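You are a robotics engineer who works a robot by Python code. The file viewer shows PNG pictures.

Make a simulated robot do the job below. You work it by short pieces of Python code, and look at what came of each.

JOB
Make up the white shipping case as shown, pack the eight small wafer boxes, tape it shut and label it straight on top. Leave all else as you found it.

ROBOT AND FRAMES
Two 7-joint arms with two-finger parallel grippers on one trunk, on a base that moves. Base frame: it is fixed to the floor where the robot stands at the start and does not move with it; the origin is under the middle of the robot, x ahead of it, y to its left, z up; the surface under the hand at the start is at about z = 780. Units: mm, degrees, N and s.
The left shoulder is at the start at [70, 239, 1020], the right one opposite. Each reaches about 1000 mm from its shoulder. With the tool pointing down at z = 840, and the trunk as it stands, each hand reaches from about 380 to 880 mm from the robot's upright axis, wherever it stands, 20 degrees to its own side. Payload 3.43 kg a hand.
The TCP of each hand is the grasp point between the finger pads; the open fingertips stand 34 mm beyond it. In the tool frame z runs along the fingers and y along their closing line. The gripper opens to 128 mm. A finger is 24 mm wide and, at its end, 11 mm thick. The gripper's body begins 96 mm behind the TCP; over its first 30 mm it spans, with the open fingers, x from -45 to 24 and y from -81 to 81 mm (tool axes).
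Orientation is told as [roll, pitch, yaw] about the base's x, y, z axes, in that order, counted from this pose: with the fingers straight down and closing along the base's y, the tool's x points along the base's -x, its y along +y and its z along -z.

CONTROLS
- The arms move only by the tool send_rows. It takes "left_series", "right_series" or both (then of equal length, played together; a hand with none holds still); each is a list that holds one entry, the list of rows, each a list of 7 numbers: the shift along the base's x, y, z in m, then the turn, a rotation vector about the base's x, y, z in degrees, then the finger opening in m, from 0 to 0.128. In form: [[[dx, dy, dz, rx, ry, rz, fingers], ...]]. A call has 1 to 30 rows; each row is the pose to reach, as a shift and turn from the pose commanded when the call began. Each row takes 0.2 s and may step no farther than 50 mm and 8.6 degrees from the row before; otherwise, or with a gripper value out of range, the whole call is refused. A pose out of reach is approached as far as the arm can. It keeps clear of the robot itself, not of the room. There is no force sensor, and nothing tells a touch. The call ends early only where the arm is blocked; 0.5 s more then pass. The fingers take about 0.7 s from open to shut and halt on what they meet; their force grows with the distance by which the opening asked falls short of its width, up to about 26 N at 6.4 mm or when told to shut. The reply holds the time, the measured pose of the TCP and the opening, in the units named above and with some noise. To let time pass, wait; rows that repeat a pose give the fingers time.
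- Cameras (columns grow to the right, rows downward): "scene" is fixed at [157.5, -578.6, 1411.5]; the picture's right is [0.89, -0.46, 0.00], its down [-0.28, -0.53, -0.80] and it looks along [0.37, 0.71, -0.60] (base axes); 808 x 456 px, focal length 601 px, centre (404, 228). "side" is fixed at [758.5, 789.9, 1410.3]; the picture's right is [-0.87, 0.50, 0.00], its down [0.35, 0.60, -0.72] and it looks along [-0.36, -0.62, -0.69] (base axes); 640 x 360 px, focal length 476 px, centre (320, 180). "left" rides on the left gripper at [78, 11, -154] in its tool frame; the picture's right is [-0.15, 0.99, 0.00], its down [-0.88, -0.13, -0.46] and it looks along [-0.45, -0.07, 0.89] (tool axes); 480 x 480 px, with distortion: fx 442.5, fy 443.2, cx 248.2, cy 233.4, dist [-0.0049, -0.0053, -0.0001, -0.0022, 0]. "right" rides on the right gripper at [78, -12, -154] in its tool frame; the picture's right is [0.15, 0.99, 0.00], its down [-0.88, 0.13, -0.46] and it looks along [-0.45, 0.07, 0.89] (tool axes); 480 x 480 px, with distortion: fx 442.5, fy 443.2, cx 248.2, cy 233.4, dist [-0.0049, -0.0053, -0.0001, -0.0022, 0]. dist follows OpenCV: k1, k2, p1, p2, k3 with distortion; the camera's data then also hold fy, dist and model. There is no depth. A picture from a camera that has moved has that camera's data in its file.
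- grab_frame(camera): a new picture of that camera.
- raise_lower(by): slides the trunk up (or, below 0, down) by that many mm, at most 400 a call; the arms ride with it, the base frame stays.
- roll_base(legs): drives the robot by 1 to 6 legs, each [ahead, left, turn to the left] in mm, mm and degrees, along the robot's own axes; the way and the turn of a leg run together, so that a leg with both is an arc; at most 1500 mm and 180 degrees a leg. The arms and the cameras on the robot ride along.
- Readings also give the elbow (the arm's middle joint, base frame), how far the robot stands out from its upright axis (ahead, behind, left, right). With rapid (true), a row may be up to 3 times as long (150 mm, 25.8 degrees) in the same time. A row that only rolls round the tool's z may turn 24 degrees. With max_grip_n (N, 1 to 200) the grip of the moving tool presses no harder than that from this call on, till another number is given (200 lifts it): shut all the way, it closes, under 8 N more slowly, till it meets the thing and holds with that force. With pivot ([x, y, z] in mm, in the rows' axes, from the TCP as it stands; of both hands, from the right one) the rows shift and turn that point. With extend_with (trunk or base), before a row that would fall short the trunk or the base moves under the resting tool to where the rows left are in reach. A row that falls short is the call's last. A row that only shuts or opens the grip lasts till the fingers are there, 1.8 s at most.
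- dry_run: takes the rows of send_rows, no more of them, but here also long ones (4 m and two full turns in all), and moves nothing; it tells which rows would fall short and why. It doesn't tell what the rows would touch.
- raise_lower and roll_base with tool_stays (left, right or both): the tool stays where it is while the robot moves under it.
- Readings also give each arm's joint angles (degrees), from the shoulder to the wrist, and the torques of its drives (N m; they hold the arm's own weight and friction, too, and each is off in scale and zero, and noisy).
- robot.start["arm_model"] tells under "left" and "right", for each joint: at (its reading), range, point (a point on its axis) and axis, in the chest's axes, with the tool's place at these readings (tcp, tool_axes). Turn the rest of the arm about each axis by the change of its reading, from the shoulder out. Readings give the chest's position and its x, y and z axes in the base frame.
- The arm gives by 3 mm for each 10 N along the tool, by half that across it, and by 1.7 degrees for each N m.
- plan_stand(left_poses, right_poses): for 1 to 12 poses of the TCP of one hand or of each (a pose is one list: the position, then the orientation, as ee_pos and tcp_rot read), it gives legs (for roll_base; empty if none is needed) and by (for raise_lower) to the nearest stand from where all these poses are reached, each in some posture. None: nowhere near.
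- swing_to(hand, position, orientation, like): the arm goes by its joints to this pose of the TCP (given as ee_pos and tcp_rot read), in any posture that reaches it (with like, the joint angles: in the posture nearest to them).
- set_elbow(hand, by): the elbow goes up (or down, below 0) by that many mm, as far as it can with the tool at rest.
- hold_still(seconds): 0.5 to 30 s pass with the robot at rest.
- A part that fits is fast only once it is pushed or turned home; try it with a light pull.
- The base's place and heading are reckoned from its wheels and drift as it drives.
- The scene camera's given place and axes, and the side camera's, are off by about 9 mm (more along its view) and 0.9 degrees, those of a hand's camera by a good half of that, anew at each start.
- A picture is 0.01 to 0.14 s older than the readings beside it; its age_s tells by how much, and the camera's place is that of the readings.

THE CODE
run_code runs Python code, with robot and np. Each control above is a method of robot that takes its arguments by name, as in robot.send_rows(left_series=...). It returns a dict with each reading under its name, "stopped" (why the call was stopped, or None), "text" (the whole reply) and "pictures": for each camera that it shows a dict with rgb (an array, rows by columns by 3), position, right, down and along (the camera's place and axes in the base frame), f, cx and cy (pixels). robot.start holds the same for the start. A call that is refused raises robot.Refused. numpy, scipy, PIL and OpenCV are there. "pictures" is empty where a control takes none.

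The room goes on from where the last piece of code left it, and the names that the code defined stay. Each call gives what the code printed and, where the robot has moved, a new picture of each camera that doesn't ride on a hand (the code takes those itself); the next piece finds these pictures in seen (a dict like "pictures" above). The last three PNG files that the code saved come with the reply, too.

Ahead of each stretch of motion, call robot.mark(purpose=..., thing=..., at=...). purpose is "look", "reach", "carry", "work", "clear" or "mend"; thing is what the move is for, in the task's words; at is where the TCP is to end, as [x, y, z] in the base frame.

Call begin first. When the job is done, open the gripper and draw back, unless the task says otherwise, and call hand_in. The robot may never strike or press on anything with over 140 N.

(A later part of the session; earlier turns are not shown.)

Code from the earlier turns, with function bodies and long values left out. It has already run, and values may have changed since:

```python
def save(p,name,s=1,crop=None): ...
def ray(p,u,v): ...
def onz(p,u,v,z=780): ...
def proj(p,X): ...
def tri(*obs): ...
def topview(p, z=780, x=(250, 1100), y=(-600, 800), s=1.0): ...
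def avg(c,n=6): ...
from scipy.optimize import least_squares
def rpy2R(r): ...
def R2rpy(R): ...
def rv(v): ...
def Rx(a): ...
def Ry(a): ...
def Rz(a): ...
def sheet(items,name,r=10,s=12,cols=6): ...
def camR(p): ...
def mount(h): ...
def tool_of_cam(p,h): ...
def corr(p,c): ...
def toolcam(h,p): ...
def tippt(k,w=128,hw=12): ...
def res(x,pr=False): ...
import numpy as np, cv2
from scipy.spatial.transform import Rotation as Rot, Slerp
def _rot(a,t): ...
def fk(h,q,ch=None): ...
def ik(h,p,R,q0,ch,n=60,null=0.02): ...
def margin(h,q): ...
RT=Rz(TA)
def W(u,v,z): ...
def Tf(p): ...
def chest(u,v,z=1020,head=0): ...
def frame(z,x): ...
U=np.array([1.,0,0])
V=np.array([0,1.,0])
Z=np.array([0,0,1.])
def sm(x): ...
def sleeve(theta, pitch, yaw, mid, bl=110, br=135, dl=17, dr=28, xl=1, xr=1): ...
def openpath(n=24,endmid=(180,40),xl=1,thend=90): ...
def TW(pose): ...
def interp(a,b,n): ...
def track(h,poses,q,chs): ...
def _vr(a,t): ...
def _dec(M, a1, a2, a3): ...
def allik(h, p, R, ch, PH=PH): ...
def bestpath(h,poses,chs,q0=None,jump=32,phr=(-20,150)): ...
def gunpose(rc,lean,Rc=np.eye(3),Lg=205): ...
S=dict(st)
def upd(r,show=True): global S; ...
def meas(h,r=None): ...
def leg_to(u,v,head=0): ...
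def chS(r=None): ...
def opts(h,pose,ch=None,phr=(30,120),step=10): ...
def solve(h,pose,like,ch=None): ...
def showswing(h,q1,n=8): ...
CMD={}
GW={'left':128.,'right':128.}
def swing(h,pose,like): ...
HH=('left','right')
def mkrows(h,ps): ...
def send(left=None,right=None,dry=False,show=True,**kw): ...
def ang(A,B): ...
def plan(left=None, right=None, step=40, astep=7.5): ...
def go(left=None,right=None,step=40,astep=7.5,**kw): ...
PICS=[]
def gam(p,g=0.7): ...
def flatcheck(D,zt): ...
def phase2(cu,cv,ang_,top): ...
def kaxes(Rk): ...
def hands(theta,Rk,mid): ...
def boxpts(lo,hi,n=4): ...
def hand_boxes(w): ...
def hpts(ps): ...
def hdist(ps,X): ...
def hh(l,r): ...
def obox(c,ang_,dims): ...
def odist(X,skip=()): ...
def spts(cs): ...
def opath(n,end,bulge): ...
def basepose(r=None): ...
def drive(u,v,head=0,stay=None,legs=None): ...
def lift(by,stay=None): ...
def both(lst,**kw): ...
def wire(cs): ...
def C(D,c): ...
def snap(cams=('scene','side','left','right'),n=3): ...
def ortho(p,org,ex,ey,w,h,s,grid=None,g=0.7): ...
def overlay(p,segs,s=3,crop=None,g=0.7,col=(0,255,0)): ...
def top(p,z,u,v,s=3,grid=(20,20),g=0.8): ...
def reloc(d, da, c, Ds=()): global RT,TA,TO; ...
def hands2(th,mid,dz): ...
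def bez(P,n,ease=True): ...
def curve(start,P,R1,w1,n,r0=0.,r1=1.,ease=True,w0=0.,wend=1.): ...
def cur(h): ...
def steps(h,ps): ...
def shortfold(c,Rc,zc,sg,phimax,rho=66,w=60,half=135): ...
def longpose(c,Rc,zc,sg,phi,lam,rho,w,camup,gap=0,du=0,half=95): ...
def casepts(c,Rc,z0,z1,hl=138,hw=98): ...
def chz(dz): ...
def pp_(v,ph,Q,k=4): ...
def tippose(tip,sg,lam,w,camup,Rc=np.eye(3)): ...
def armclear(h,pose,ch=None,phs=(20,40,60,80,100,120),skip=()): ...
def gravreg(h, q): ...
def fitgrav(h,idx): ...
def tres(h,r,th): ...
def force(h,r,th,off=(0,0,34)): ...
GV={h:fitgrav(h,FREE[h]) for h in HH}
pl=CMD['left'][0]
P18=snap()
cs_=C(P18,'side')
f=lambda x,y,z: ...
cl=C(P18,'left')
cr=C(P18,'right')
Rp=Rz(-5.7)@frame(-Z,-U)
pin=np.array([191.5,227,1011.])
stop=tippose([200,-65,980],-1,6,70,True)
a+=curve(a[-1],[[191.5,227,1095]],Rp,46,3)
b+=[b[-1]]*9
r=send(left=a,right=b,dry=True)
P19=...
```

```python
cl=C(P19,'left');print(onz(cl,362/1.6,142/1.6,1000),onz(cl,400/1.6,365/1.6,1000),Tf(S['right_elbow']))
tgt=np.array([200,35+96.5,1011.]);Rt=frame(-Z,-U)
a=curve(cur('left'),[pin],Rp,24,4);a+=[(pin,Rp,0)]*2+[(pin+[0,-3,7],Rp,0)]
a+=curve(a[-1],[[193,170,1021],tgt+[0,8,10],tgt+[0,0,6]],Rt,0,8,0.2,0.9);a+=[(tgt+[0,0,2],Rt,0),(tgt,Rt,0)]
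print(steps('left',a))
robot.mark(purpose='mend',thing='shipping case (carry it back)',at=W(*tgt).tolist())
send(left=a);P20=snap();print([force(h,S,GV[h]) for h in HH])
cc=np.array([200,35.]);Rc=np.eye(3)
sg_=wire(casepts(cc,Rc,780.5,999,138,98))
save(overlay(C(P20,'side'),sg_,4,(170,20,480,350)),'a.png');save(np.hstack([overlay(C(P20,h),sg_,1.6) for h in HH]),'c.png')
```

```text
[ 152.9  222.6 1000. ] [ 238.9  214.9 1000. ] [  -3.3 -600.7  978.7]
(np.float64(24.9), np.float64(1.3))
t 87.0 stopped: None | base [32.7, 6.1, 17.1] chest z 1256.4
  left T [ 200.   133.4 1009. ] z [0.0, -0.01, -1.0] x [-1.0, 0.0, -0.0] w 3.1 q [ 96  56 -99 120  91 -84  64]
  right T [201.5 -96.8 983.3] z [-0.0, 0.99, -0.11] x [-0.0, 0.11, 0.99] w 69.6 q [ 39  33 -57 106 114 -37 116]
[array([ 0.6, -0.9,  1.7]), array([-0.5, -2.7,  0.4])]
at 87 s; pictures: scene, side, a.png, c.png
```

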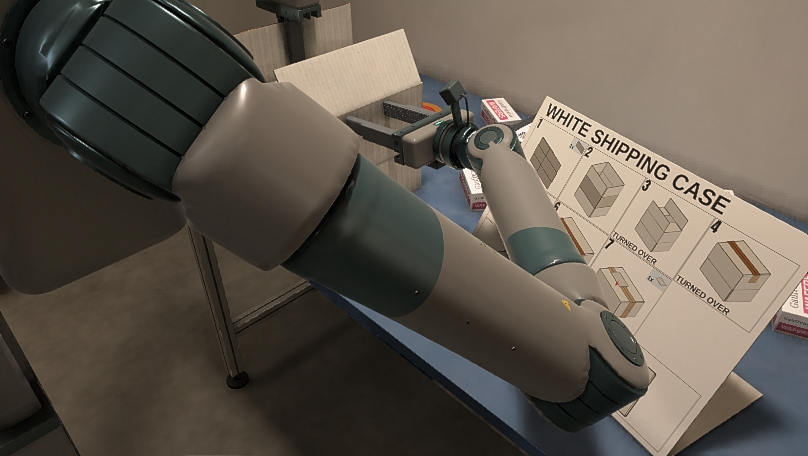

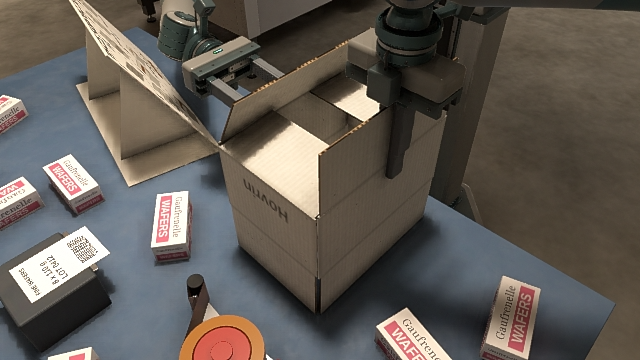

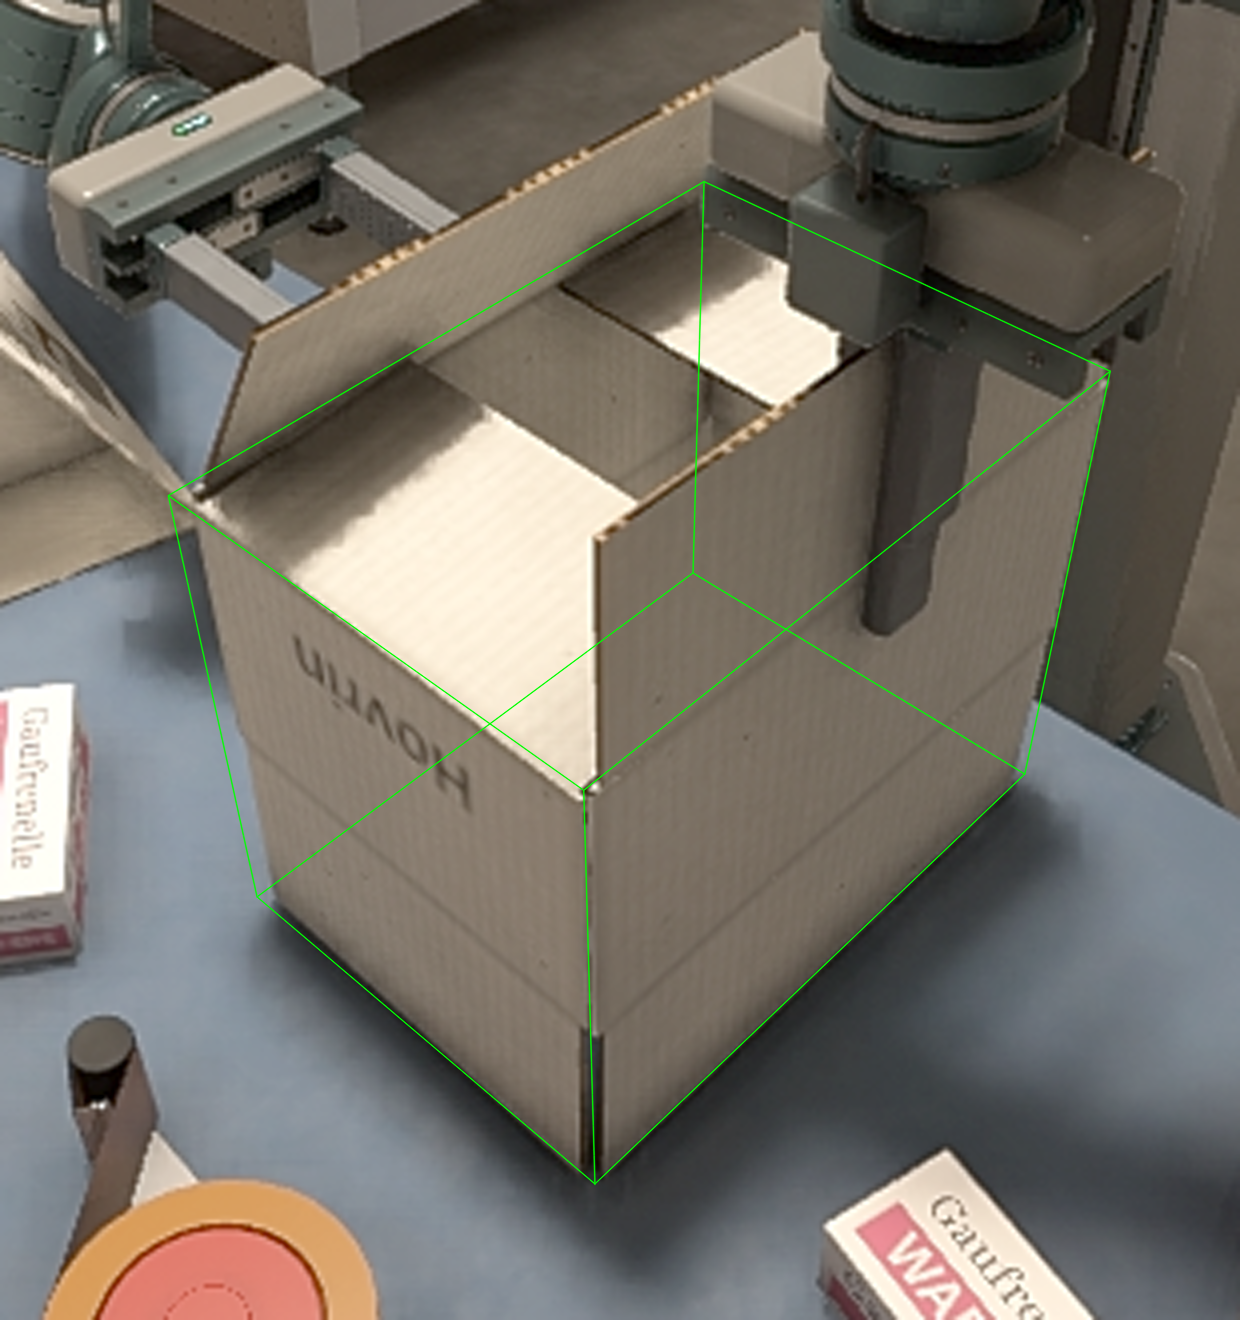

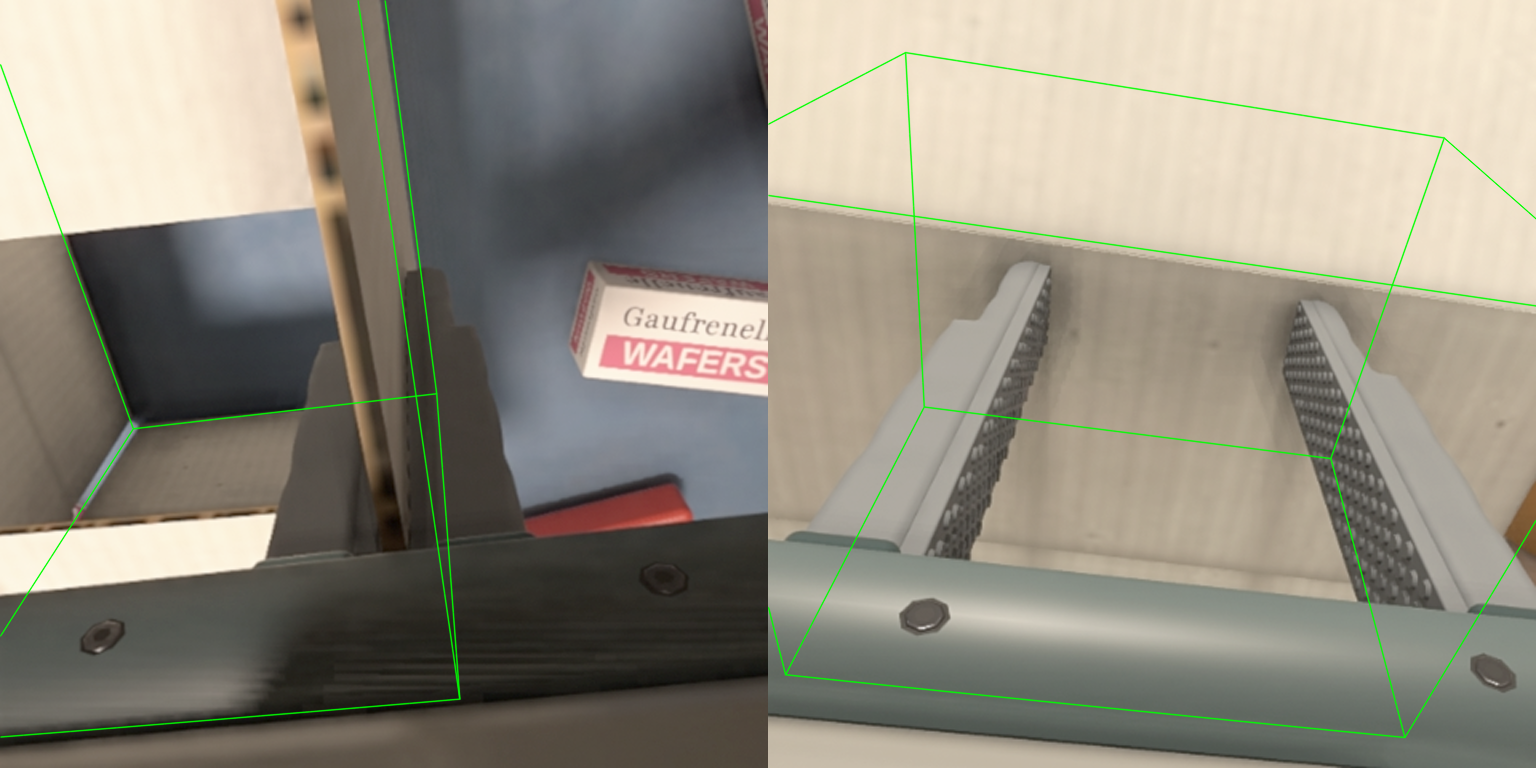

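```python
def leftfold(cu,hv,zc,phis,rho=82,Rc=np.eye(3),R=None):
    out=[]
    for ph in phis:
        t=np.radians(ph);out.append((np.array([cu,hv,zc])+Rc@np.array([0,-rho*np.sin(t)+3*np.cos(t)+11,rho*np.cos(t)+3*np.sin(t)+34]),Rc@frame(-Z,-U) if R is None else R,0))
    return out
fl=leftfold(200,130,996,np.r_[np.linspace(0,84,11),88,90])
a=[(tgt,Rt,22)]*2;a+=curve(a[-1],[[200,131.5,1128]],Rt,22,4,ease=False)
a+=[(np.array([200,137,1139.]),Rt,12),(np.array([200,150,1140.]),Rt,0),(np.array([200,155,1128.]),Rt,0),(np.array([200,152,1115.]),Rt,0)]+fl
print(steps('left',a),len(a),min(hh(x,cur('right')) for x in a))
robot.mark(purpose='work',thing='left long bottom flap (fold)',at=W(*a[-1][0]).tolist())
send(left=a);P21=snap();print([force(h,S,GV[h]) for h in HH])
sg_=wire(casepts(cc,Rc,780.5,999,138,97))
save(overlay(C(P21,'side'),sg_,4,(170,20,480,350)),'a.png');save(np.hstack([overlay(C(P21,h),sg_,1.6) for h in HH]),'c.png')
```

```text
(np.float64(29.2), np.float64(0.0)) 23 111.96882076422072
!! off left [ 2.7 34.2 73.4] 3.2
STOPPED t: 91.4
left_ee_pos: [461.2, 396.2, 1106.4]
left_tcp_rot: [3.1, -0.1, 17.6]
left_gripper_width: 0.0
left_joint angles: [103.6, 48.1, -94.2, 117.6, 99.6, -94.0, 69.7]
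left_joint torques: [15.91, -6.25, 6.45, -1.04, 0.51, 3.43, 0.03]
left_elbow: [230.6, 627.8, 1329.6]
right_ee_pos: [525.6, 194.9, 981.8]
right_tcp_rot: [1.2, 83.8, -73.1]
right_gripper_width: 69.5
right_joint angles: [36.6, 34.5, -54.9, 106.5, 115.9, -37.0, 114.1]
right_joint torques: [18.58, 1.65, 5.65, 5.8, -0.19, 0.58, 0.15]
right_elbow: [456.7, -341.5, 976.1]
left joints allow a turn about the tool's z of: [240.0, -100.0]
trun
t 91.4 stopped: stopped in row 19 (left hand): the arm was blocked; the commanded pose is now the measured one | base [32.8, 6.2, 17.2] chest z 1260.6
  left T [ 202.7   93.2 1106.4] z [0.0, 0.05, -1.0] x [-1.0, -0.01, -0.0] w 0.0 q [104  48 -94 118 100 -94  70]
  right T [ 205.3 -118.1  981.8] z [0.02, 0.99, -0.11] x [0.0, 0.11, 0.99] w 69.5 q [ 37  34 -55 106 116 -37 114]
[array([  2.9, -11. , -13. ]), array([ 2.6,  8.4, -5.2])]
at 92 s; pictures: scene, side, a.png, c.png
```

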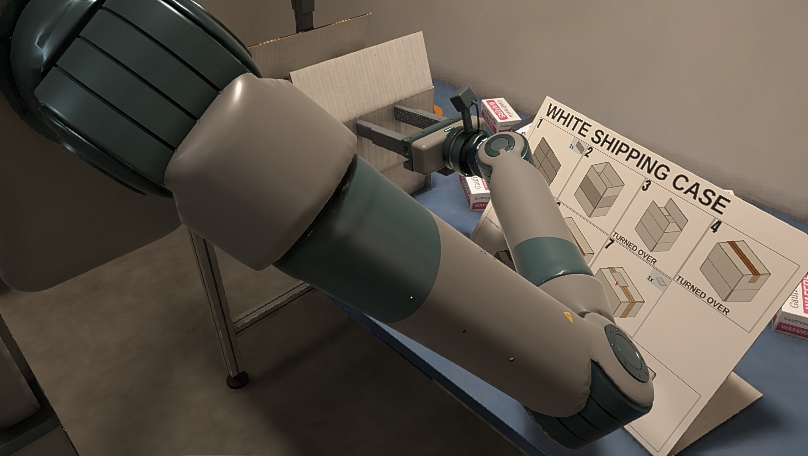

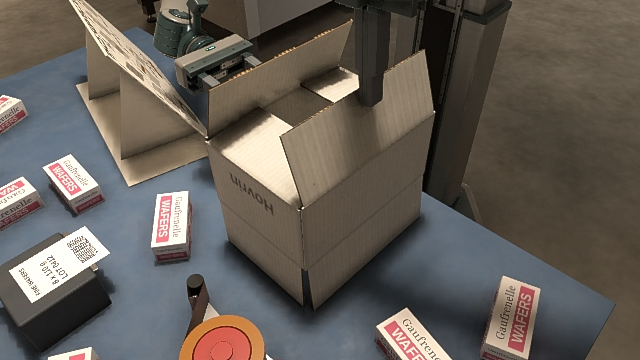

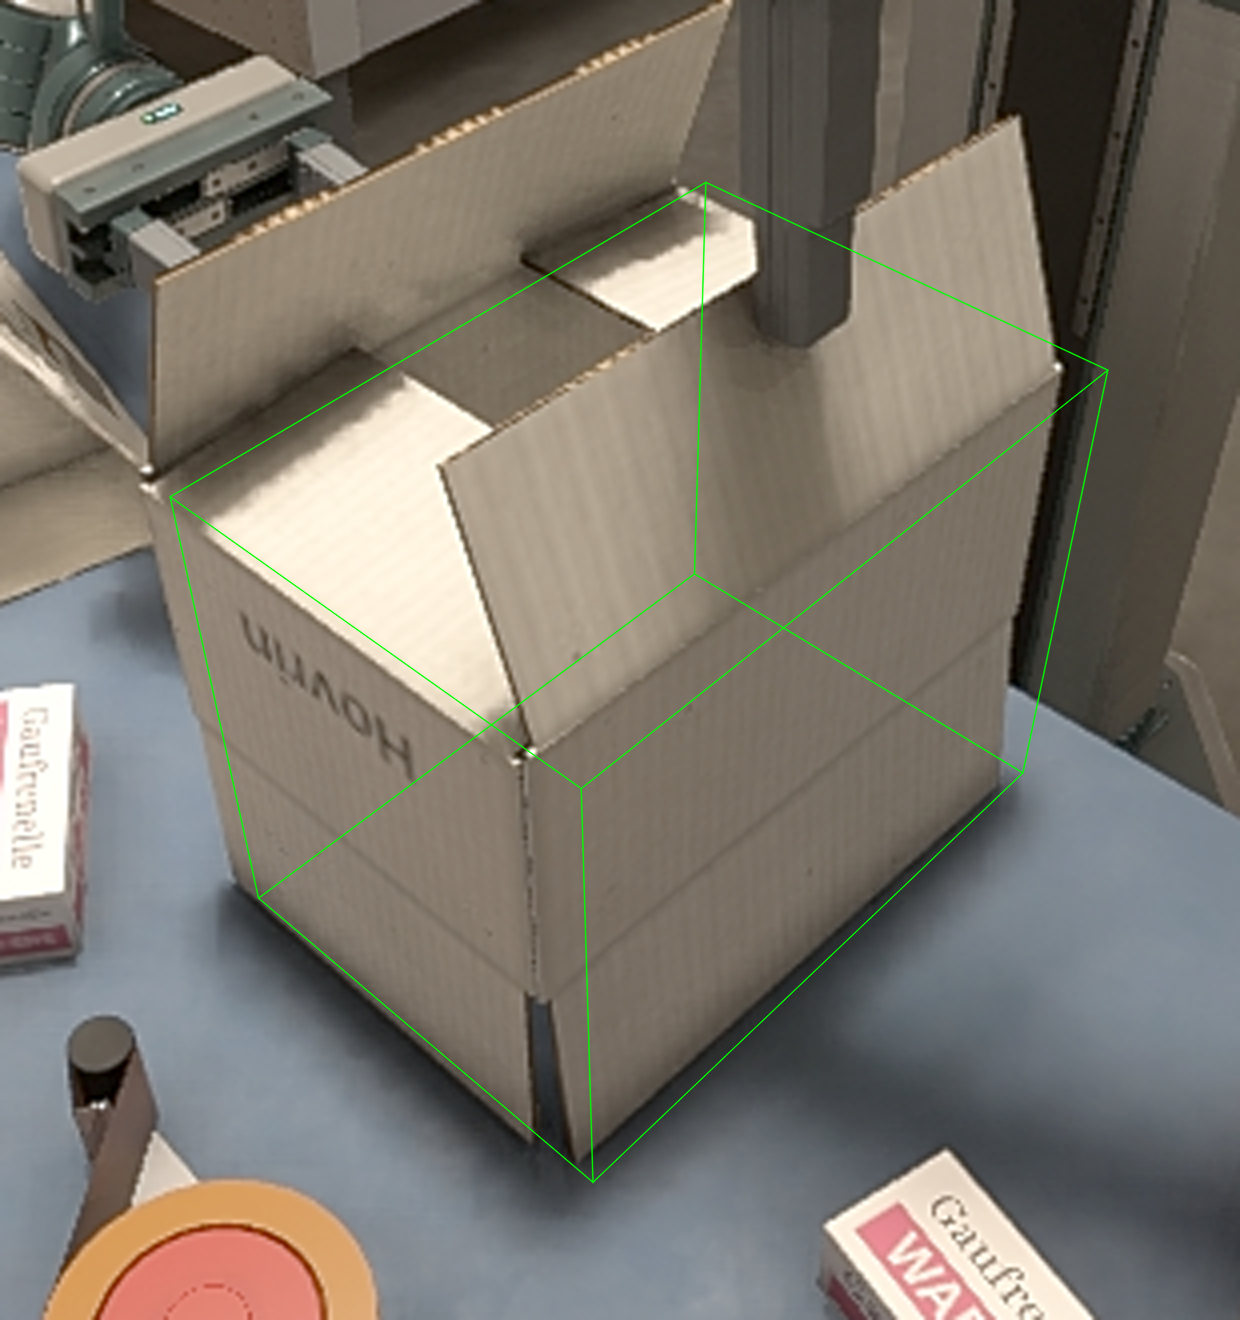

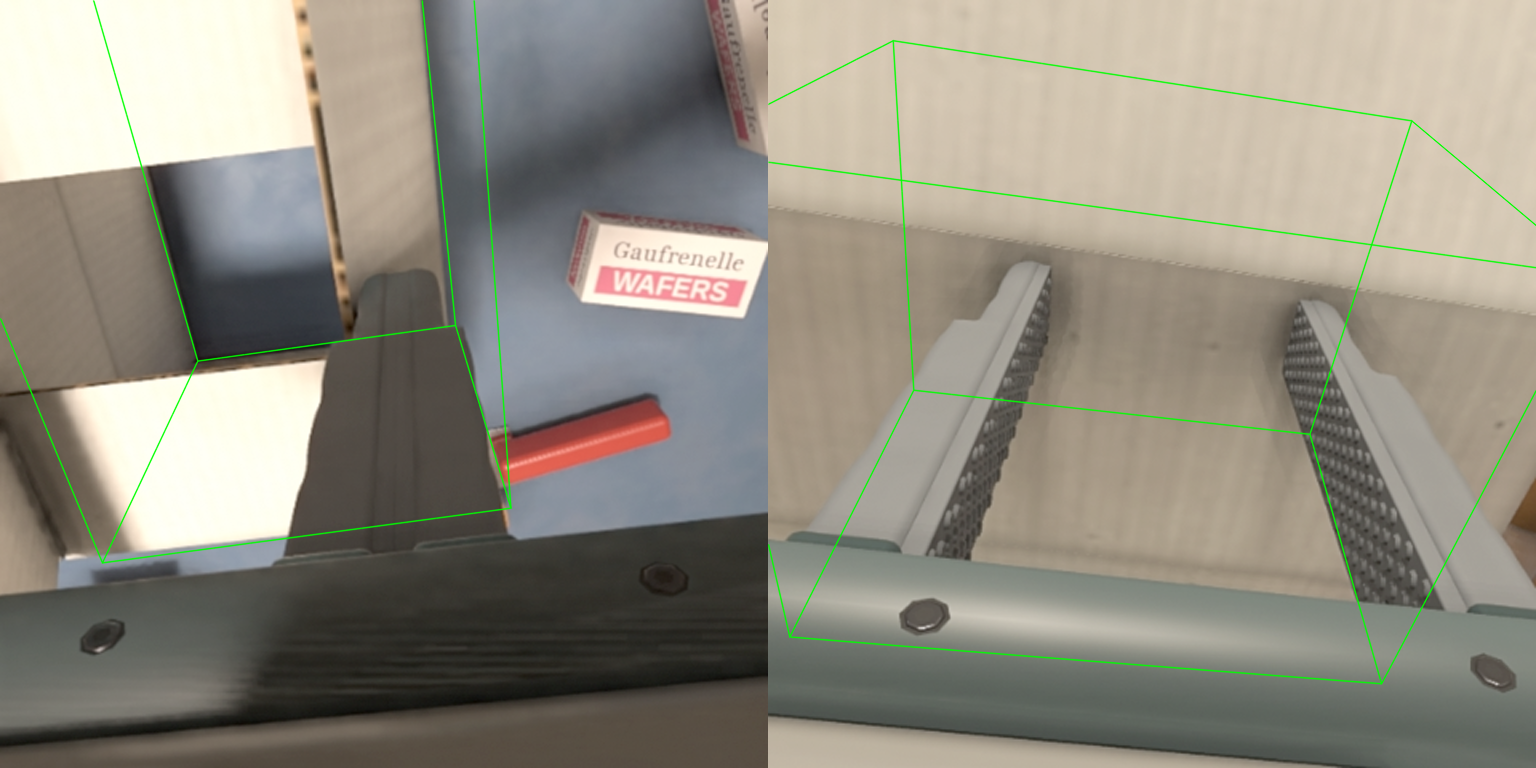

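```python
CMD['right']=meas('right');GW['left']=0
pl=CMD['left'][0];RLv=frame(-Z,-V)
a=[(pl+[0,8,4],CMD['left'][1],0),(pl+[0,18,12],frame(-Z,-U),0),(pl+[0,24,28],frame(-Z,-U),0)]
a+=curve(a[-1],[[202,112,1160],[201,62,1150]],RLv,124,14)
print(steps('left',a));r=send(left=a,dry=True)
if 'every row' in r['text']:
    robot.mark(purpose='mend',thing='short bottom flaps (free the jam, hold them level)',at=W(201,62,1024).tolist())
    send(left=a);P22=snap();print([force(h,S,GV[h]) for h in HH])
    save(overlay(C(P22,'side'),sg_,4,(170,20,480,350)),'a.png');save(np.hstack([overlay(C(P22,h),sg_,1.6) for h in HH]),'c.png')
```

```text
(np.float64(17.1), np.float64(8.0))
every row is in reach
t 95.4 stopped: None | base [32.7, 6.1, 17.1] chest z 1262.1
  left T [ 199.4   61.8 1148.5] z [0.02, 0.01, -1.0] x [0.0, -1.0, -0.01] w 123.8 q [111  46 -97 118 105 -90 161]
  right T [ 204.9 -118.2  977.8] z [0.02, 0.99, -0.13] x [-0.0, 0.13, 0.99] w 69.4 q [ 37  35 -56 106 115 -37 114]
[array([ 0.8, -5.8, -4.4]), array([-0.1,  6.3,  6.2])]
at 95 s; pictures: scene, side, a.png, c.png
```

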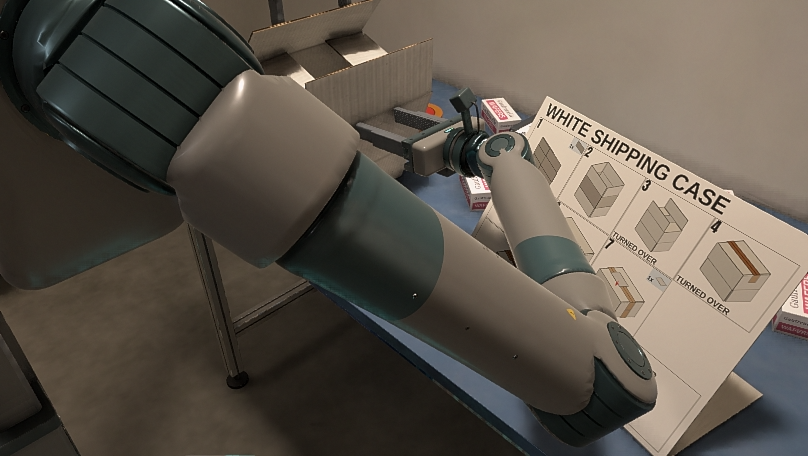

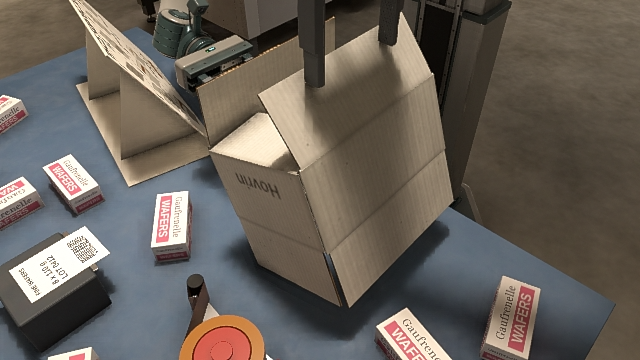

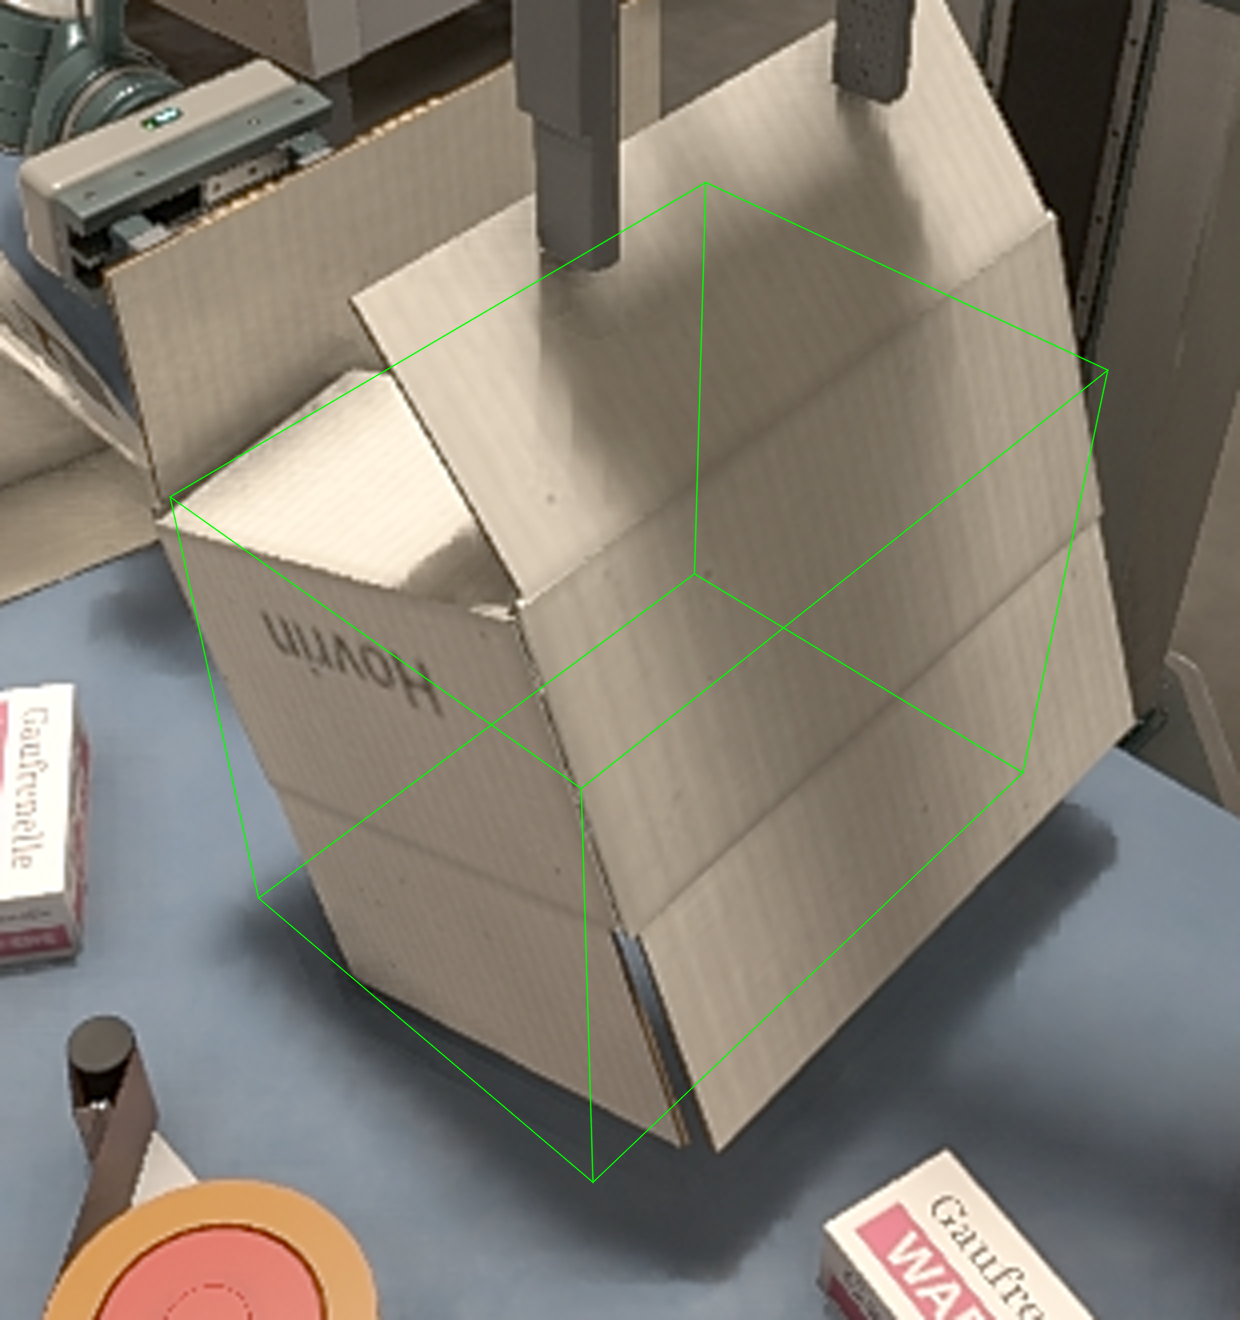

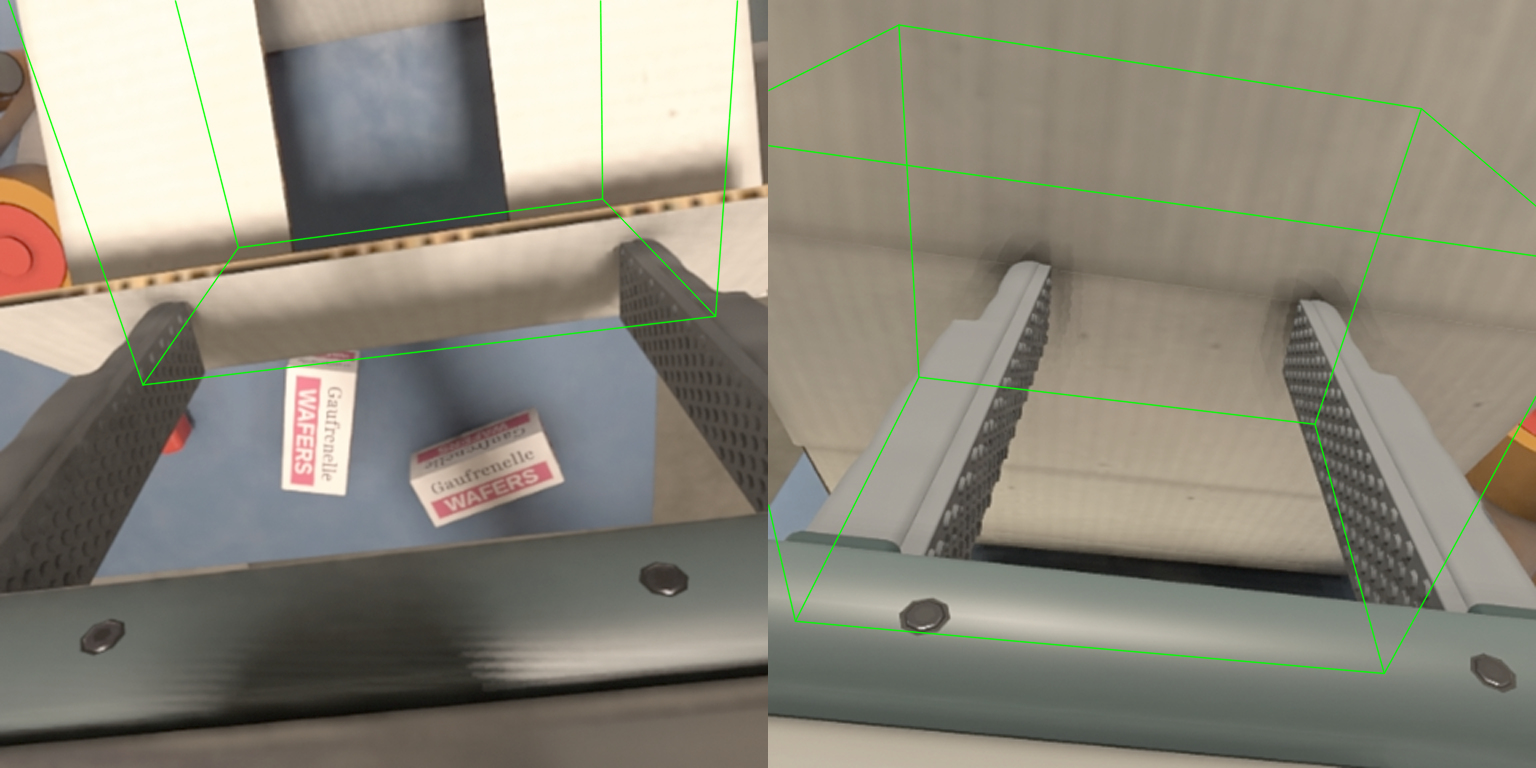

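```python
def fitcase(obs,x0,pr=True):
    # obs: (cam, point in case frame, u, v); case frame: origin centre of body, x along, y left, z up
    def rs(x):
        R=rv(x[3:6]);return np.concatenate([proj(p,x[:3]+R@np.array(X,float))-[u,v] for p,X,u,v in obs])
    s=least_squares(rs,x0,loss='soft_l1')
    if pr: print('fit',s.x,'res',rs(s.x).reshape(-1,2).round(1).tolist())
    return s.x[:3],rv(s.x[3:6])
cs_=C(P22,'side');cr=C(P22,'right');cl=C(P22,'left');sp=lambda x,y:(170+x/4,20+y/4)
obs=[(cs_,(136,96,59),*sp(520,606)),(cs_,(136,-96,59),*sp(160,520)),(cs_,(-135,96,60),*sp(1053,214)),(cs_,(136,96,-59),*sp(625,932)),(cs_,(-135,96,-60),*sp(1102,515)),(cs_,(137,-96,-58),*sp(272,785)),
     (cs_,(138,92,-152),*sp(685,1145)),(cs_,(138,-92,-152),*sp(355,975))]
c0,Rk=fitcase(obs,[200,35,940,17,0,0])
for nm,X in dict(Rfoot=(0,-96,-155),Lfoot=(0,96,-155),Rhinge=(0,-97,60),Lhinge=(0,96,60)).items(): print(nm,c0+Rk@np.array(X,float))
for h in HH:
    p,R=meas(h);print(h,p+34*R[:,2],Rk.T@(p+34*R[:,2]-c0),CMD[h][0])
```

```text
fit [198.9  32.8 959.9  20.5  -0.2   0.9] res [[-0.6, 0.3], [-0.5, -1.5], [0.0, 1.2], [0.5, -0.2], [-0.3, -0.2], [-0.0, -0.2], [0.5, 0.2], [0.5, 0.3]]
Rfoot [200.6  -2.8 781.1]
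Lfoot [197.5 177.  848.4]
Rhinge [200.4 -79.1 982.1]
Lhinge [ 197.2  101.7 1049.7]
left [ 199.9   62.1 1114.5] [  2.6  81.6 134.5] [ 201.   62. 1150.]
right [205.5 -84.5 973.5] [   5.  -105.2   53.9] [ 205.3 -118.1  981.8]
at 95 s; pictures: none, as the robot has not moved
```

```python
pL,RL_=meas('left');pR,RR_=meas('right')
kL=Rk.T@(pL+34*RL_[:,2]+12*RL_[:,0]-c0);kR=Rk.T@(pR+34*RR_[:,2]+12*RR_[:,0]-c0);print(kL,kR)
a=[];b=[]
for s,lift_ in [(0.03,3)]+[(x,5) for x in sm(np.linspace(0,1,11)[2:])]+[(1,2),(1,0)]:
    Rs=Rx(-20.5*s)@Rk;c=np.array([c0[0],c0[1]+(35-c0[1])*s,0.]);c[2]=781+lift_-(Rs@np.array([0,-96,-155.]))[2]
    a.append((CMD['left'][0]+c+Rs@kL-(c0+Rk@kL),CMD['left'][1],124));b.append((CMD['right'][0]+c+Rs@kR-(c0+Rk@kR)-Z*3*s,CMD['right'][1],70))
print(a[-1][0],b[-1][0],steps('left',a))
robot.mark(purpose='mend',thing='shipping case (roll it back upright)',at=W(*a[-1][0]).tolist())
send(left=a,right=b);P23=snap(('side',));print([force(h,S,GV[h]) for h in HH])
save(overlay(C(P23,'side'),sg_,3,(170,20,480,350)),'a.png')
```

```text
[  2.4  70.3 138.6] [  5.  -99.6  64.5]
[ 201.   117.2 1110.3] [205.3 -99.7 993.9] (np.float64(10.3), np.float64(0.0))
t 98.3 stopped: None | base [32.7, 6.1, 17.1] chest z 1263.3
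  left T [ 201.4  116.  1108. ] z [0.01, 0.01, -1.0] x [-0.0, -1.0, -0.01] w 123.8 q [ 108   52 -100  119  101  -89  155]
  right T [204.9 -98.4 994.4] z [0.01, 0.99, -0.11] x [0.0, 0.11, 0.99] w 69.4 q [ 39  33 -57 107 114 -36 118]
[array([ 0.9, -5.7, -3.1]), array([ 0.7,  5.6, -6.2])]
at 98 s; pictures: scene, side, a.png
```

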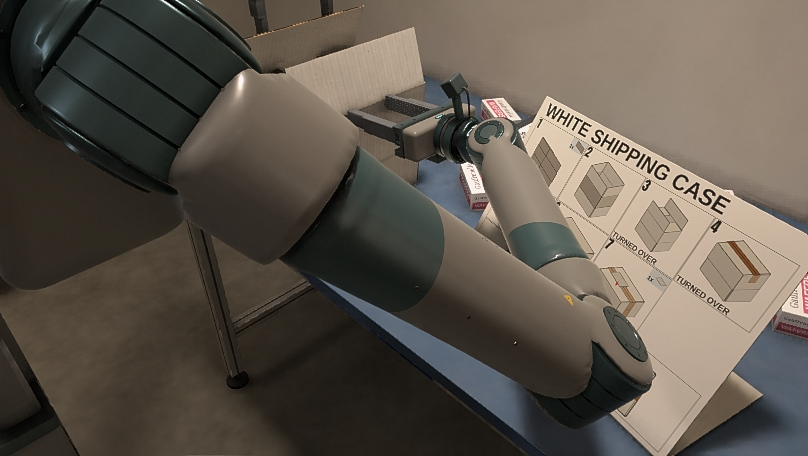

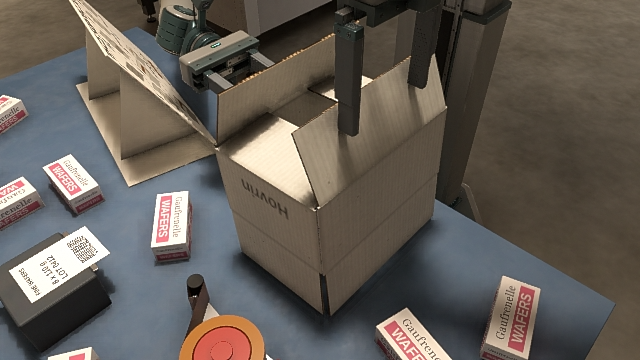

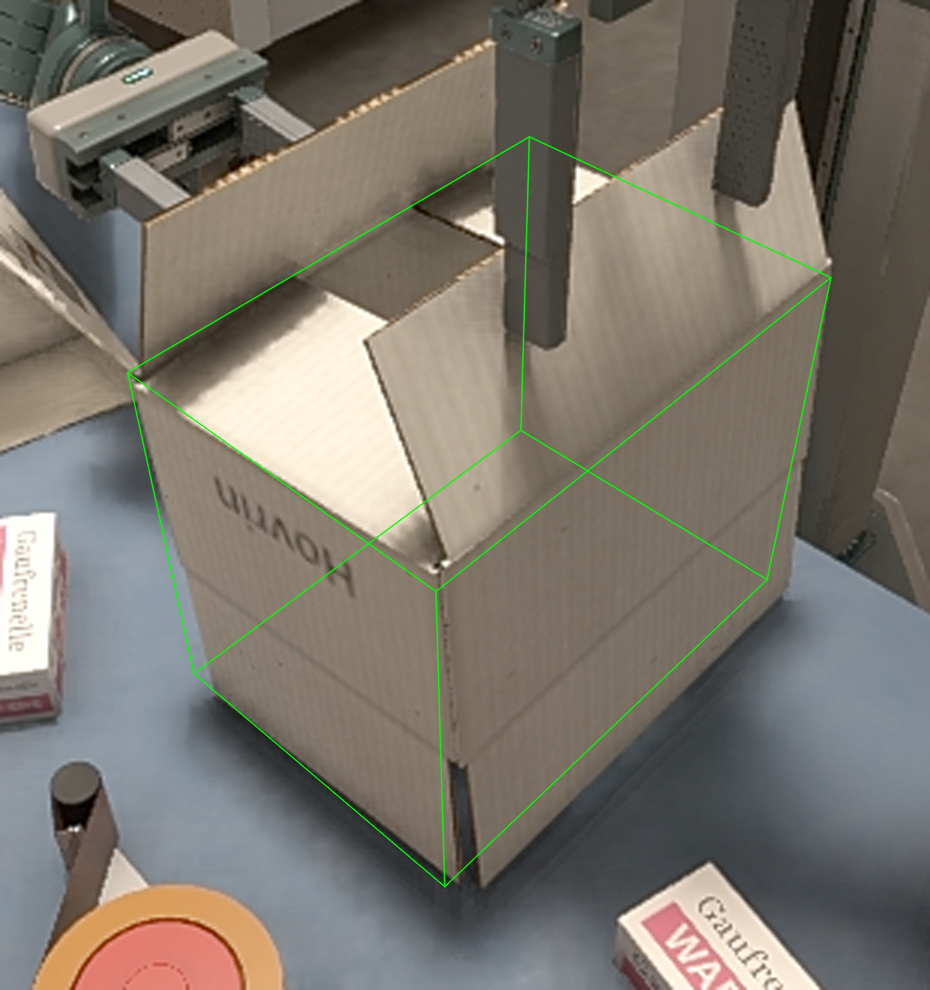

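```python
pl,pr=CMD['left'][0],CMD['right'][0]
robot.mark(purpose='clear',thing='shipping case',at=W(*(pl+[0,42,0])).tolist())
go(left=[(pl+[0,8,-4],None,None,3),(pl+[0,42,0],None,None,4)],right=[(pr+[0,0,1],None,None,3),(pr+[0,-8,1],None,None,4)])
P24=snap();print([force(h,S,GV[h]) for h in HH])
save(overlay(C(P24,'side'),sg_,4,(170,20,480,350)),'a.png');save(np.hstack([overlay(C(P24,h),sg_,1.6) for h in HH]),'c.png')
```

```text
!! off left [-0.3 -4.2 -3.9] 1.0
t 100.1 stopped: None | base [32.7, 6.1, 17.1] chest z 1262.4
  left T [ 200.7  155.  1106.4] z [0.02, 0.0, -1.0] x [-0.0, -1.0, -0.0] w 123.8 q [ 108   58 -100  118  100  -90  150]
  right T [ 204.4 -105.9  994.7] z [0.02, 0.99, -0.12] x [0.0, 0.12, 0.99] w 69.4 q [ 39  34 -57 108 113 -35 118]
[array([0.5, 0.5, 0.7]), array([-1.3, -3. , -0.2])]
at 100 s; pictures: scene, side, a.png, c.png
```

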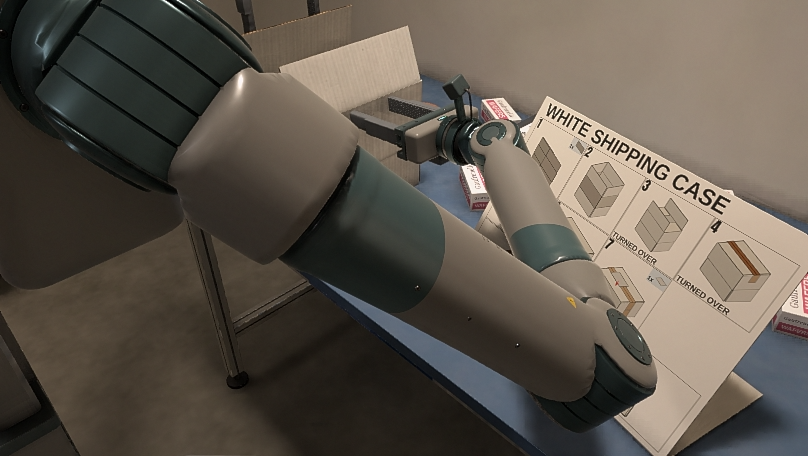

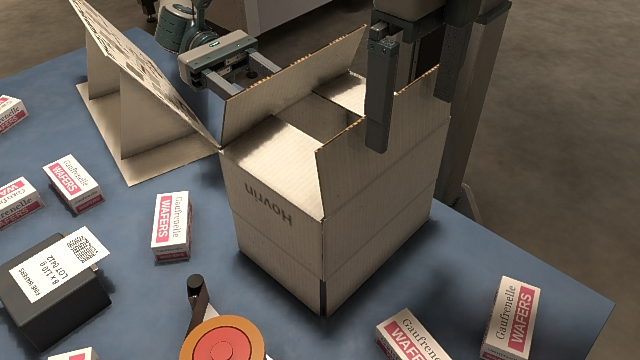

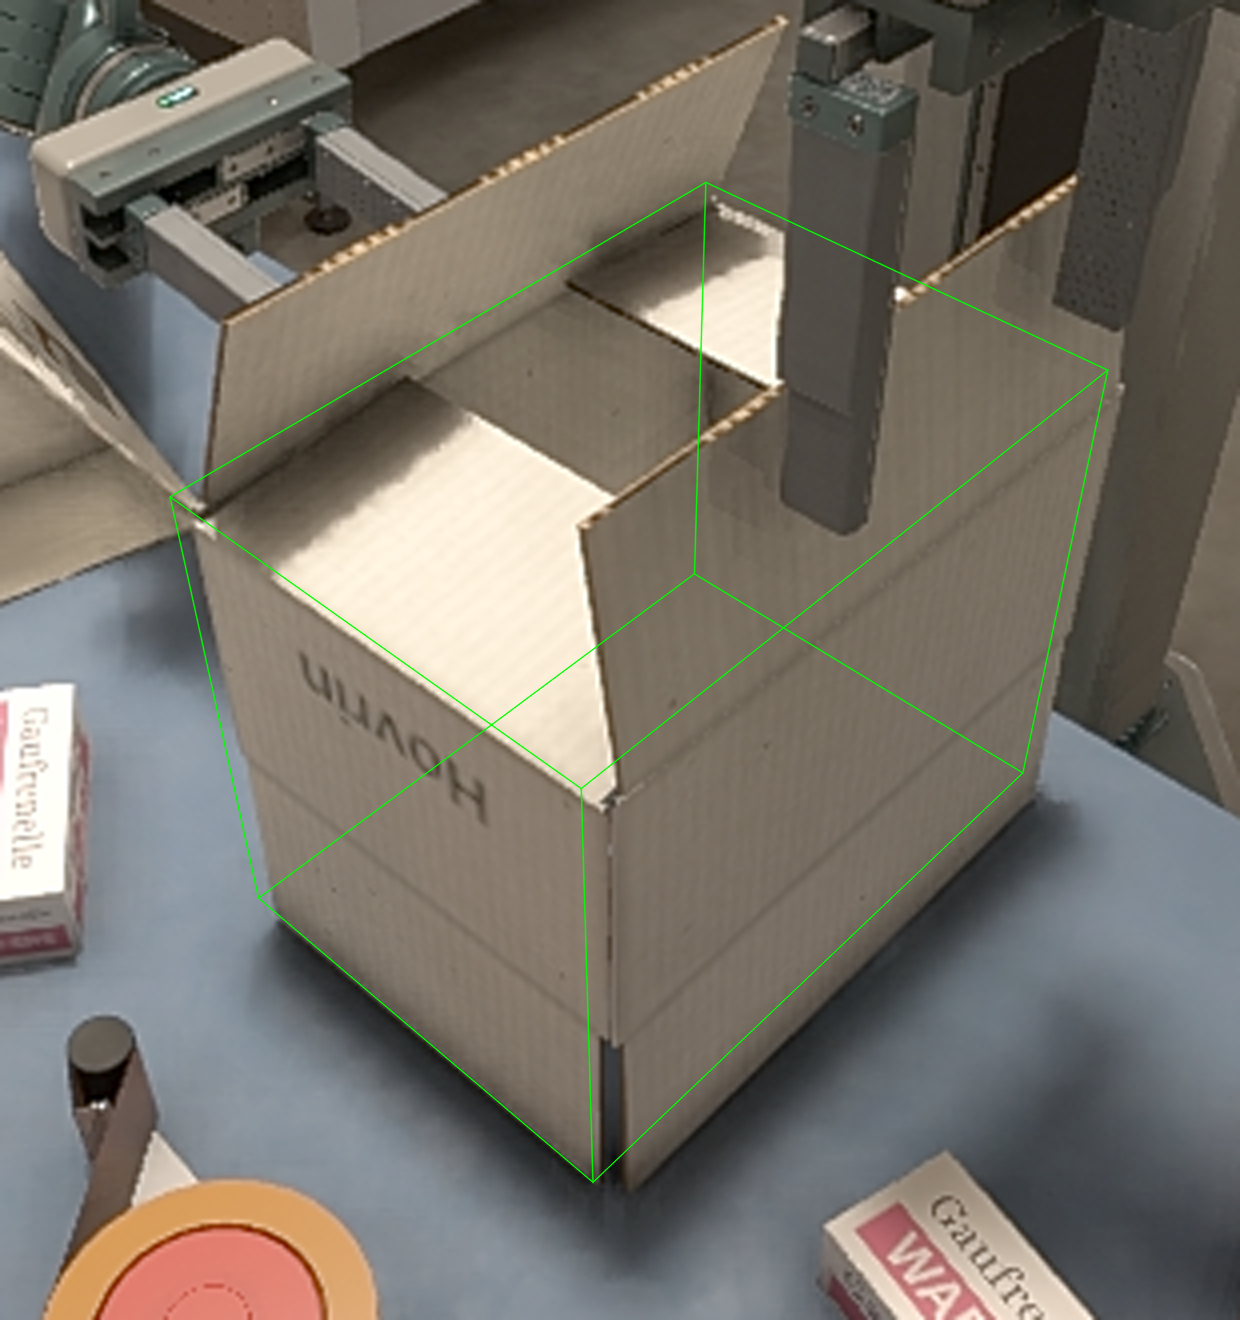

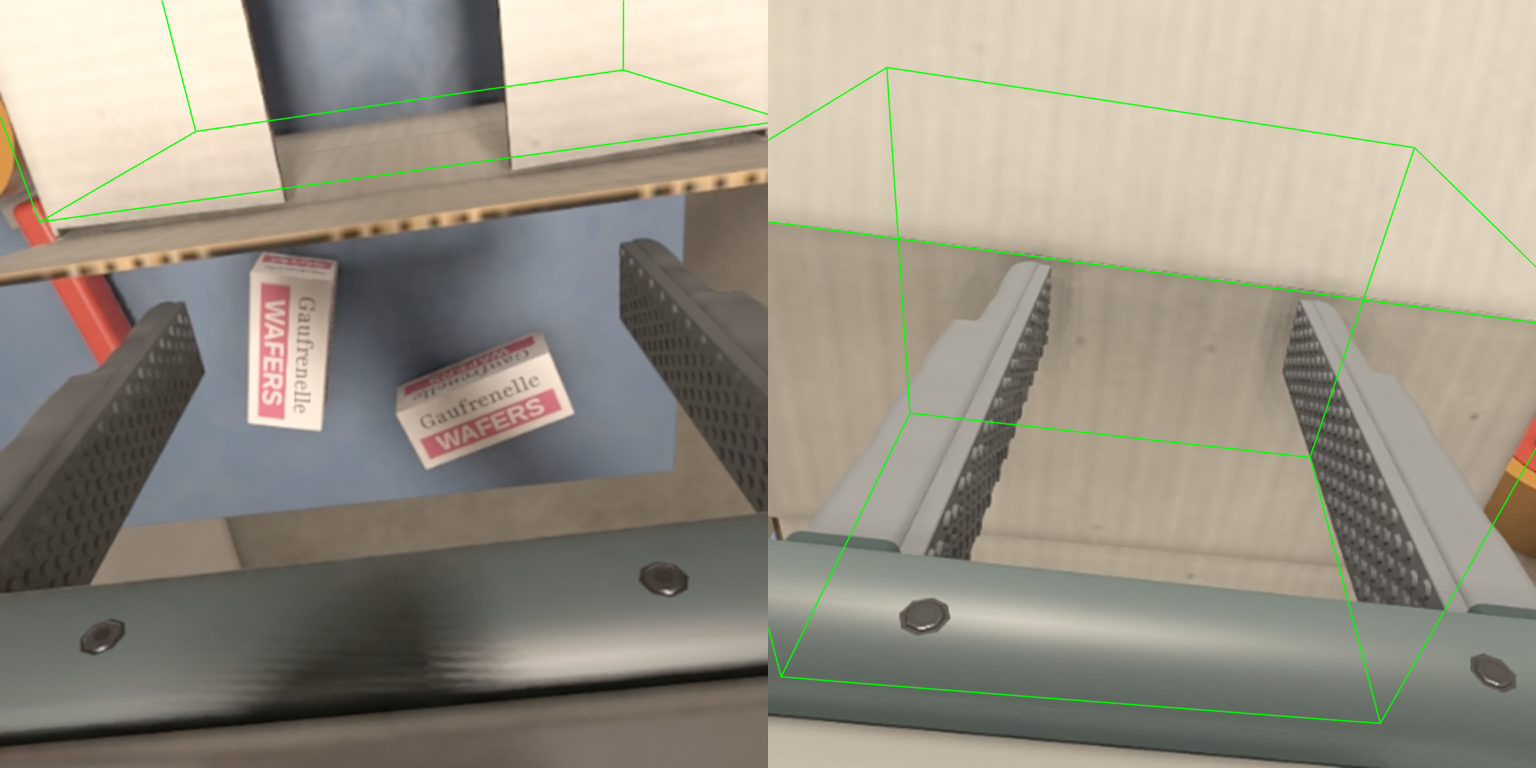

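```python
def resync(h,D=None):
    p,R=meas(h);D=D or PICS[-1]
    if h in D:
        pc,Rc_=tool_of_cam(D[h],h);p=(p+Tf(pc))/2;R=Rot.from_matrix([R,RT.T@Rc_]).mean().as_matrix()
    print('resync',h,p-CMD[h][0],round(ang(R,CMD[h][1]),2));CMD[h]=(p,R)
resync('left');resync('right')
cs_=C(P24,'side')
obs=[(cs_,(136,95,58),*sp(610,803)),(cs_,(136,-95,58),*sp(203,518)),(cs_,(-135,96,60),*sp(1120,388)),(cs_,(136,96,-59),*sp(612,1042)),(cs_,(-134,-95,58),*sp(714,205))]
c0,Rk=fitcase(obs,[200,40,936,0,0,0])
cc=np.array([200,41.])
pl,pr=CMD['left'][0],CMD['right'][0]
a=curve(cur('left'),[[200,pl[1]+3,1146]],RLv,124,2)
a+=curve(a[-1],[[200,120,1156],[200,cc[1]+25,1156],[200,cc[1]+25,1125]],RLv,124,6)
a+=curve(a[-1],[[200,cc[1]+25,988+34]],RLv,124,6)
rp=tippose([200,-62,1116],-1,6,44,True)
b=curve(cur('right'),[[200,-120,1010],[200,-118,1120],rp[0]],rp[1],44,14)
print(steps('left',a),min(hh(l,r_) for l,r_ in zip(a,b)));r=send(left=a,right=b,dry=True)
if 'every row' in r['text']:
    robot.mark(purpose='work',thing='short bottom flaps (hold them level)',at=W(*a[-1][0]).tolist())
    send(left=a,right=b);P25=snap();print([force(h,S,GV[h]) for h in HH])
    sg_=wire(casepts(cc,Rc,780.5,996,138,97))
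    save(overlay(C(P25,'side'),sg_,4,(170,20,480,350)),'a.png');save(np.hstack([overlay(C(P25,h),sg_,1.6) for h in HH]),'c.png')
```

```text
resync left [-0.6 -3.7 -3.8] 0.94
resync right [-0.9  2.  -0.9] 0.6
fit [199.4  43.5 936.   -0.1  -0.4   0.5] res [[0.1, 0.4], [-1.1, -0.1], [-0.2, -0.0], [0.4, -0.6], [0.6, 0.4]]
(np.float64(24.2), np.float64(0.5)) 35.29370975962047
every row is in reach
t 103.4 stopped: None | base [32.7, 6.1, 17.1] chest z 1262.9
  left T [ 201.2   63.1 1022.7] z [0.0, 0.0, -1.0] x [0.0, -1.0, -0.0] w 123.7 q [ 100   46 -104  120   93  -81  163]
  right T [ 199.8  -95.8 1119.8] z [0.01, 0.99, -0.11] x [0.0, 0.11, 0.99] w 43.7 q [ 52  36 -59 116 108 -32 140]
[array([ 1. , -1.2, -3.6]), array([-0.4, -0.4, -0.3])]
at 103 s; pictures: scene, side, a.png, c.png
```

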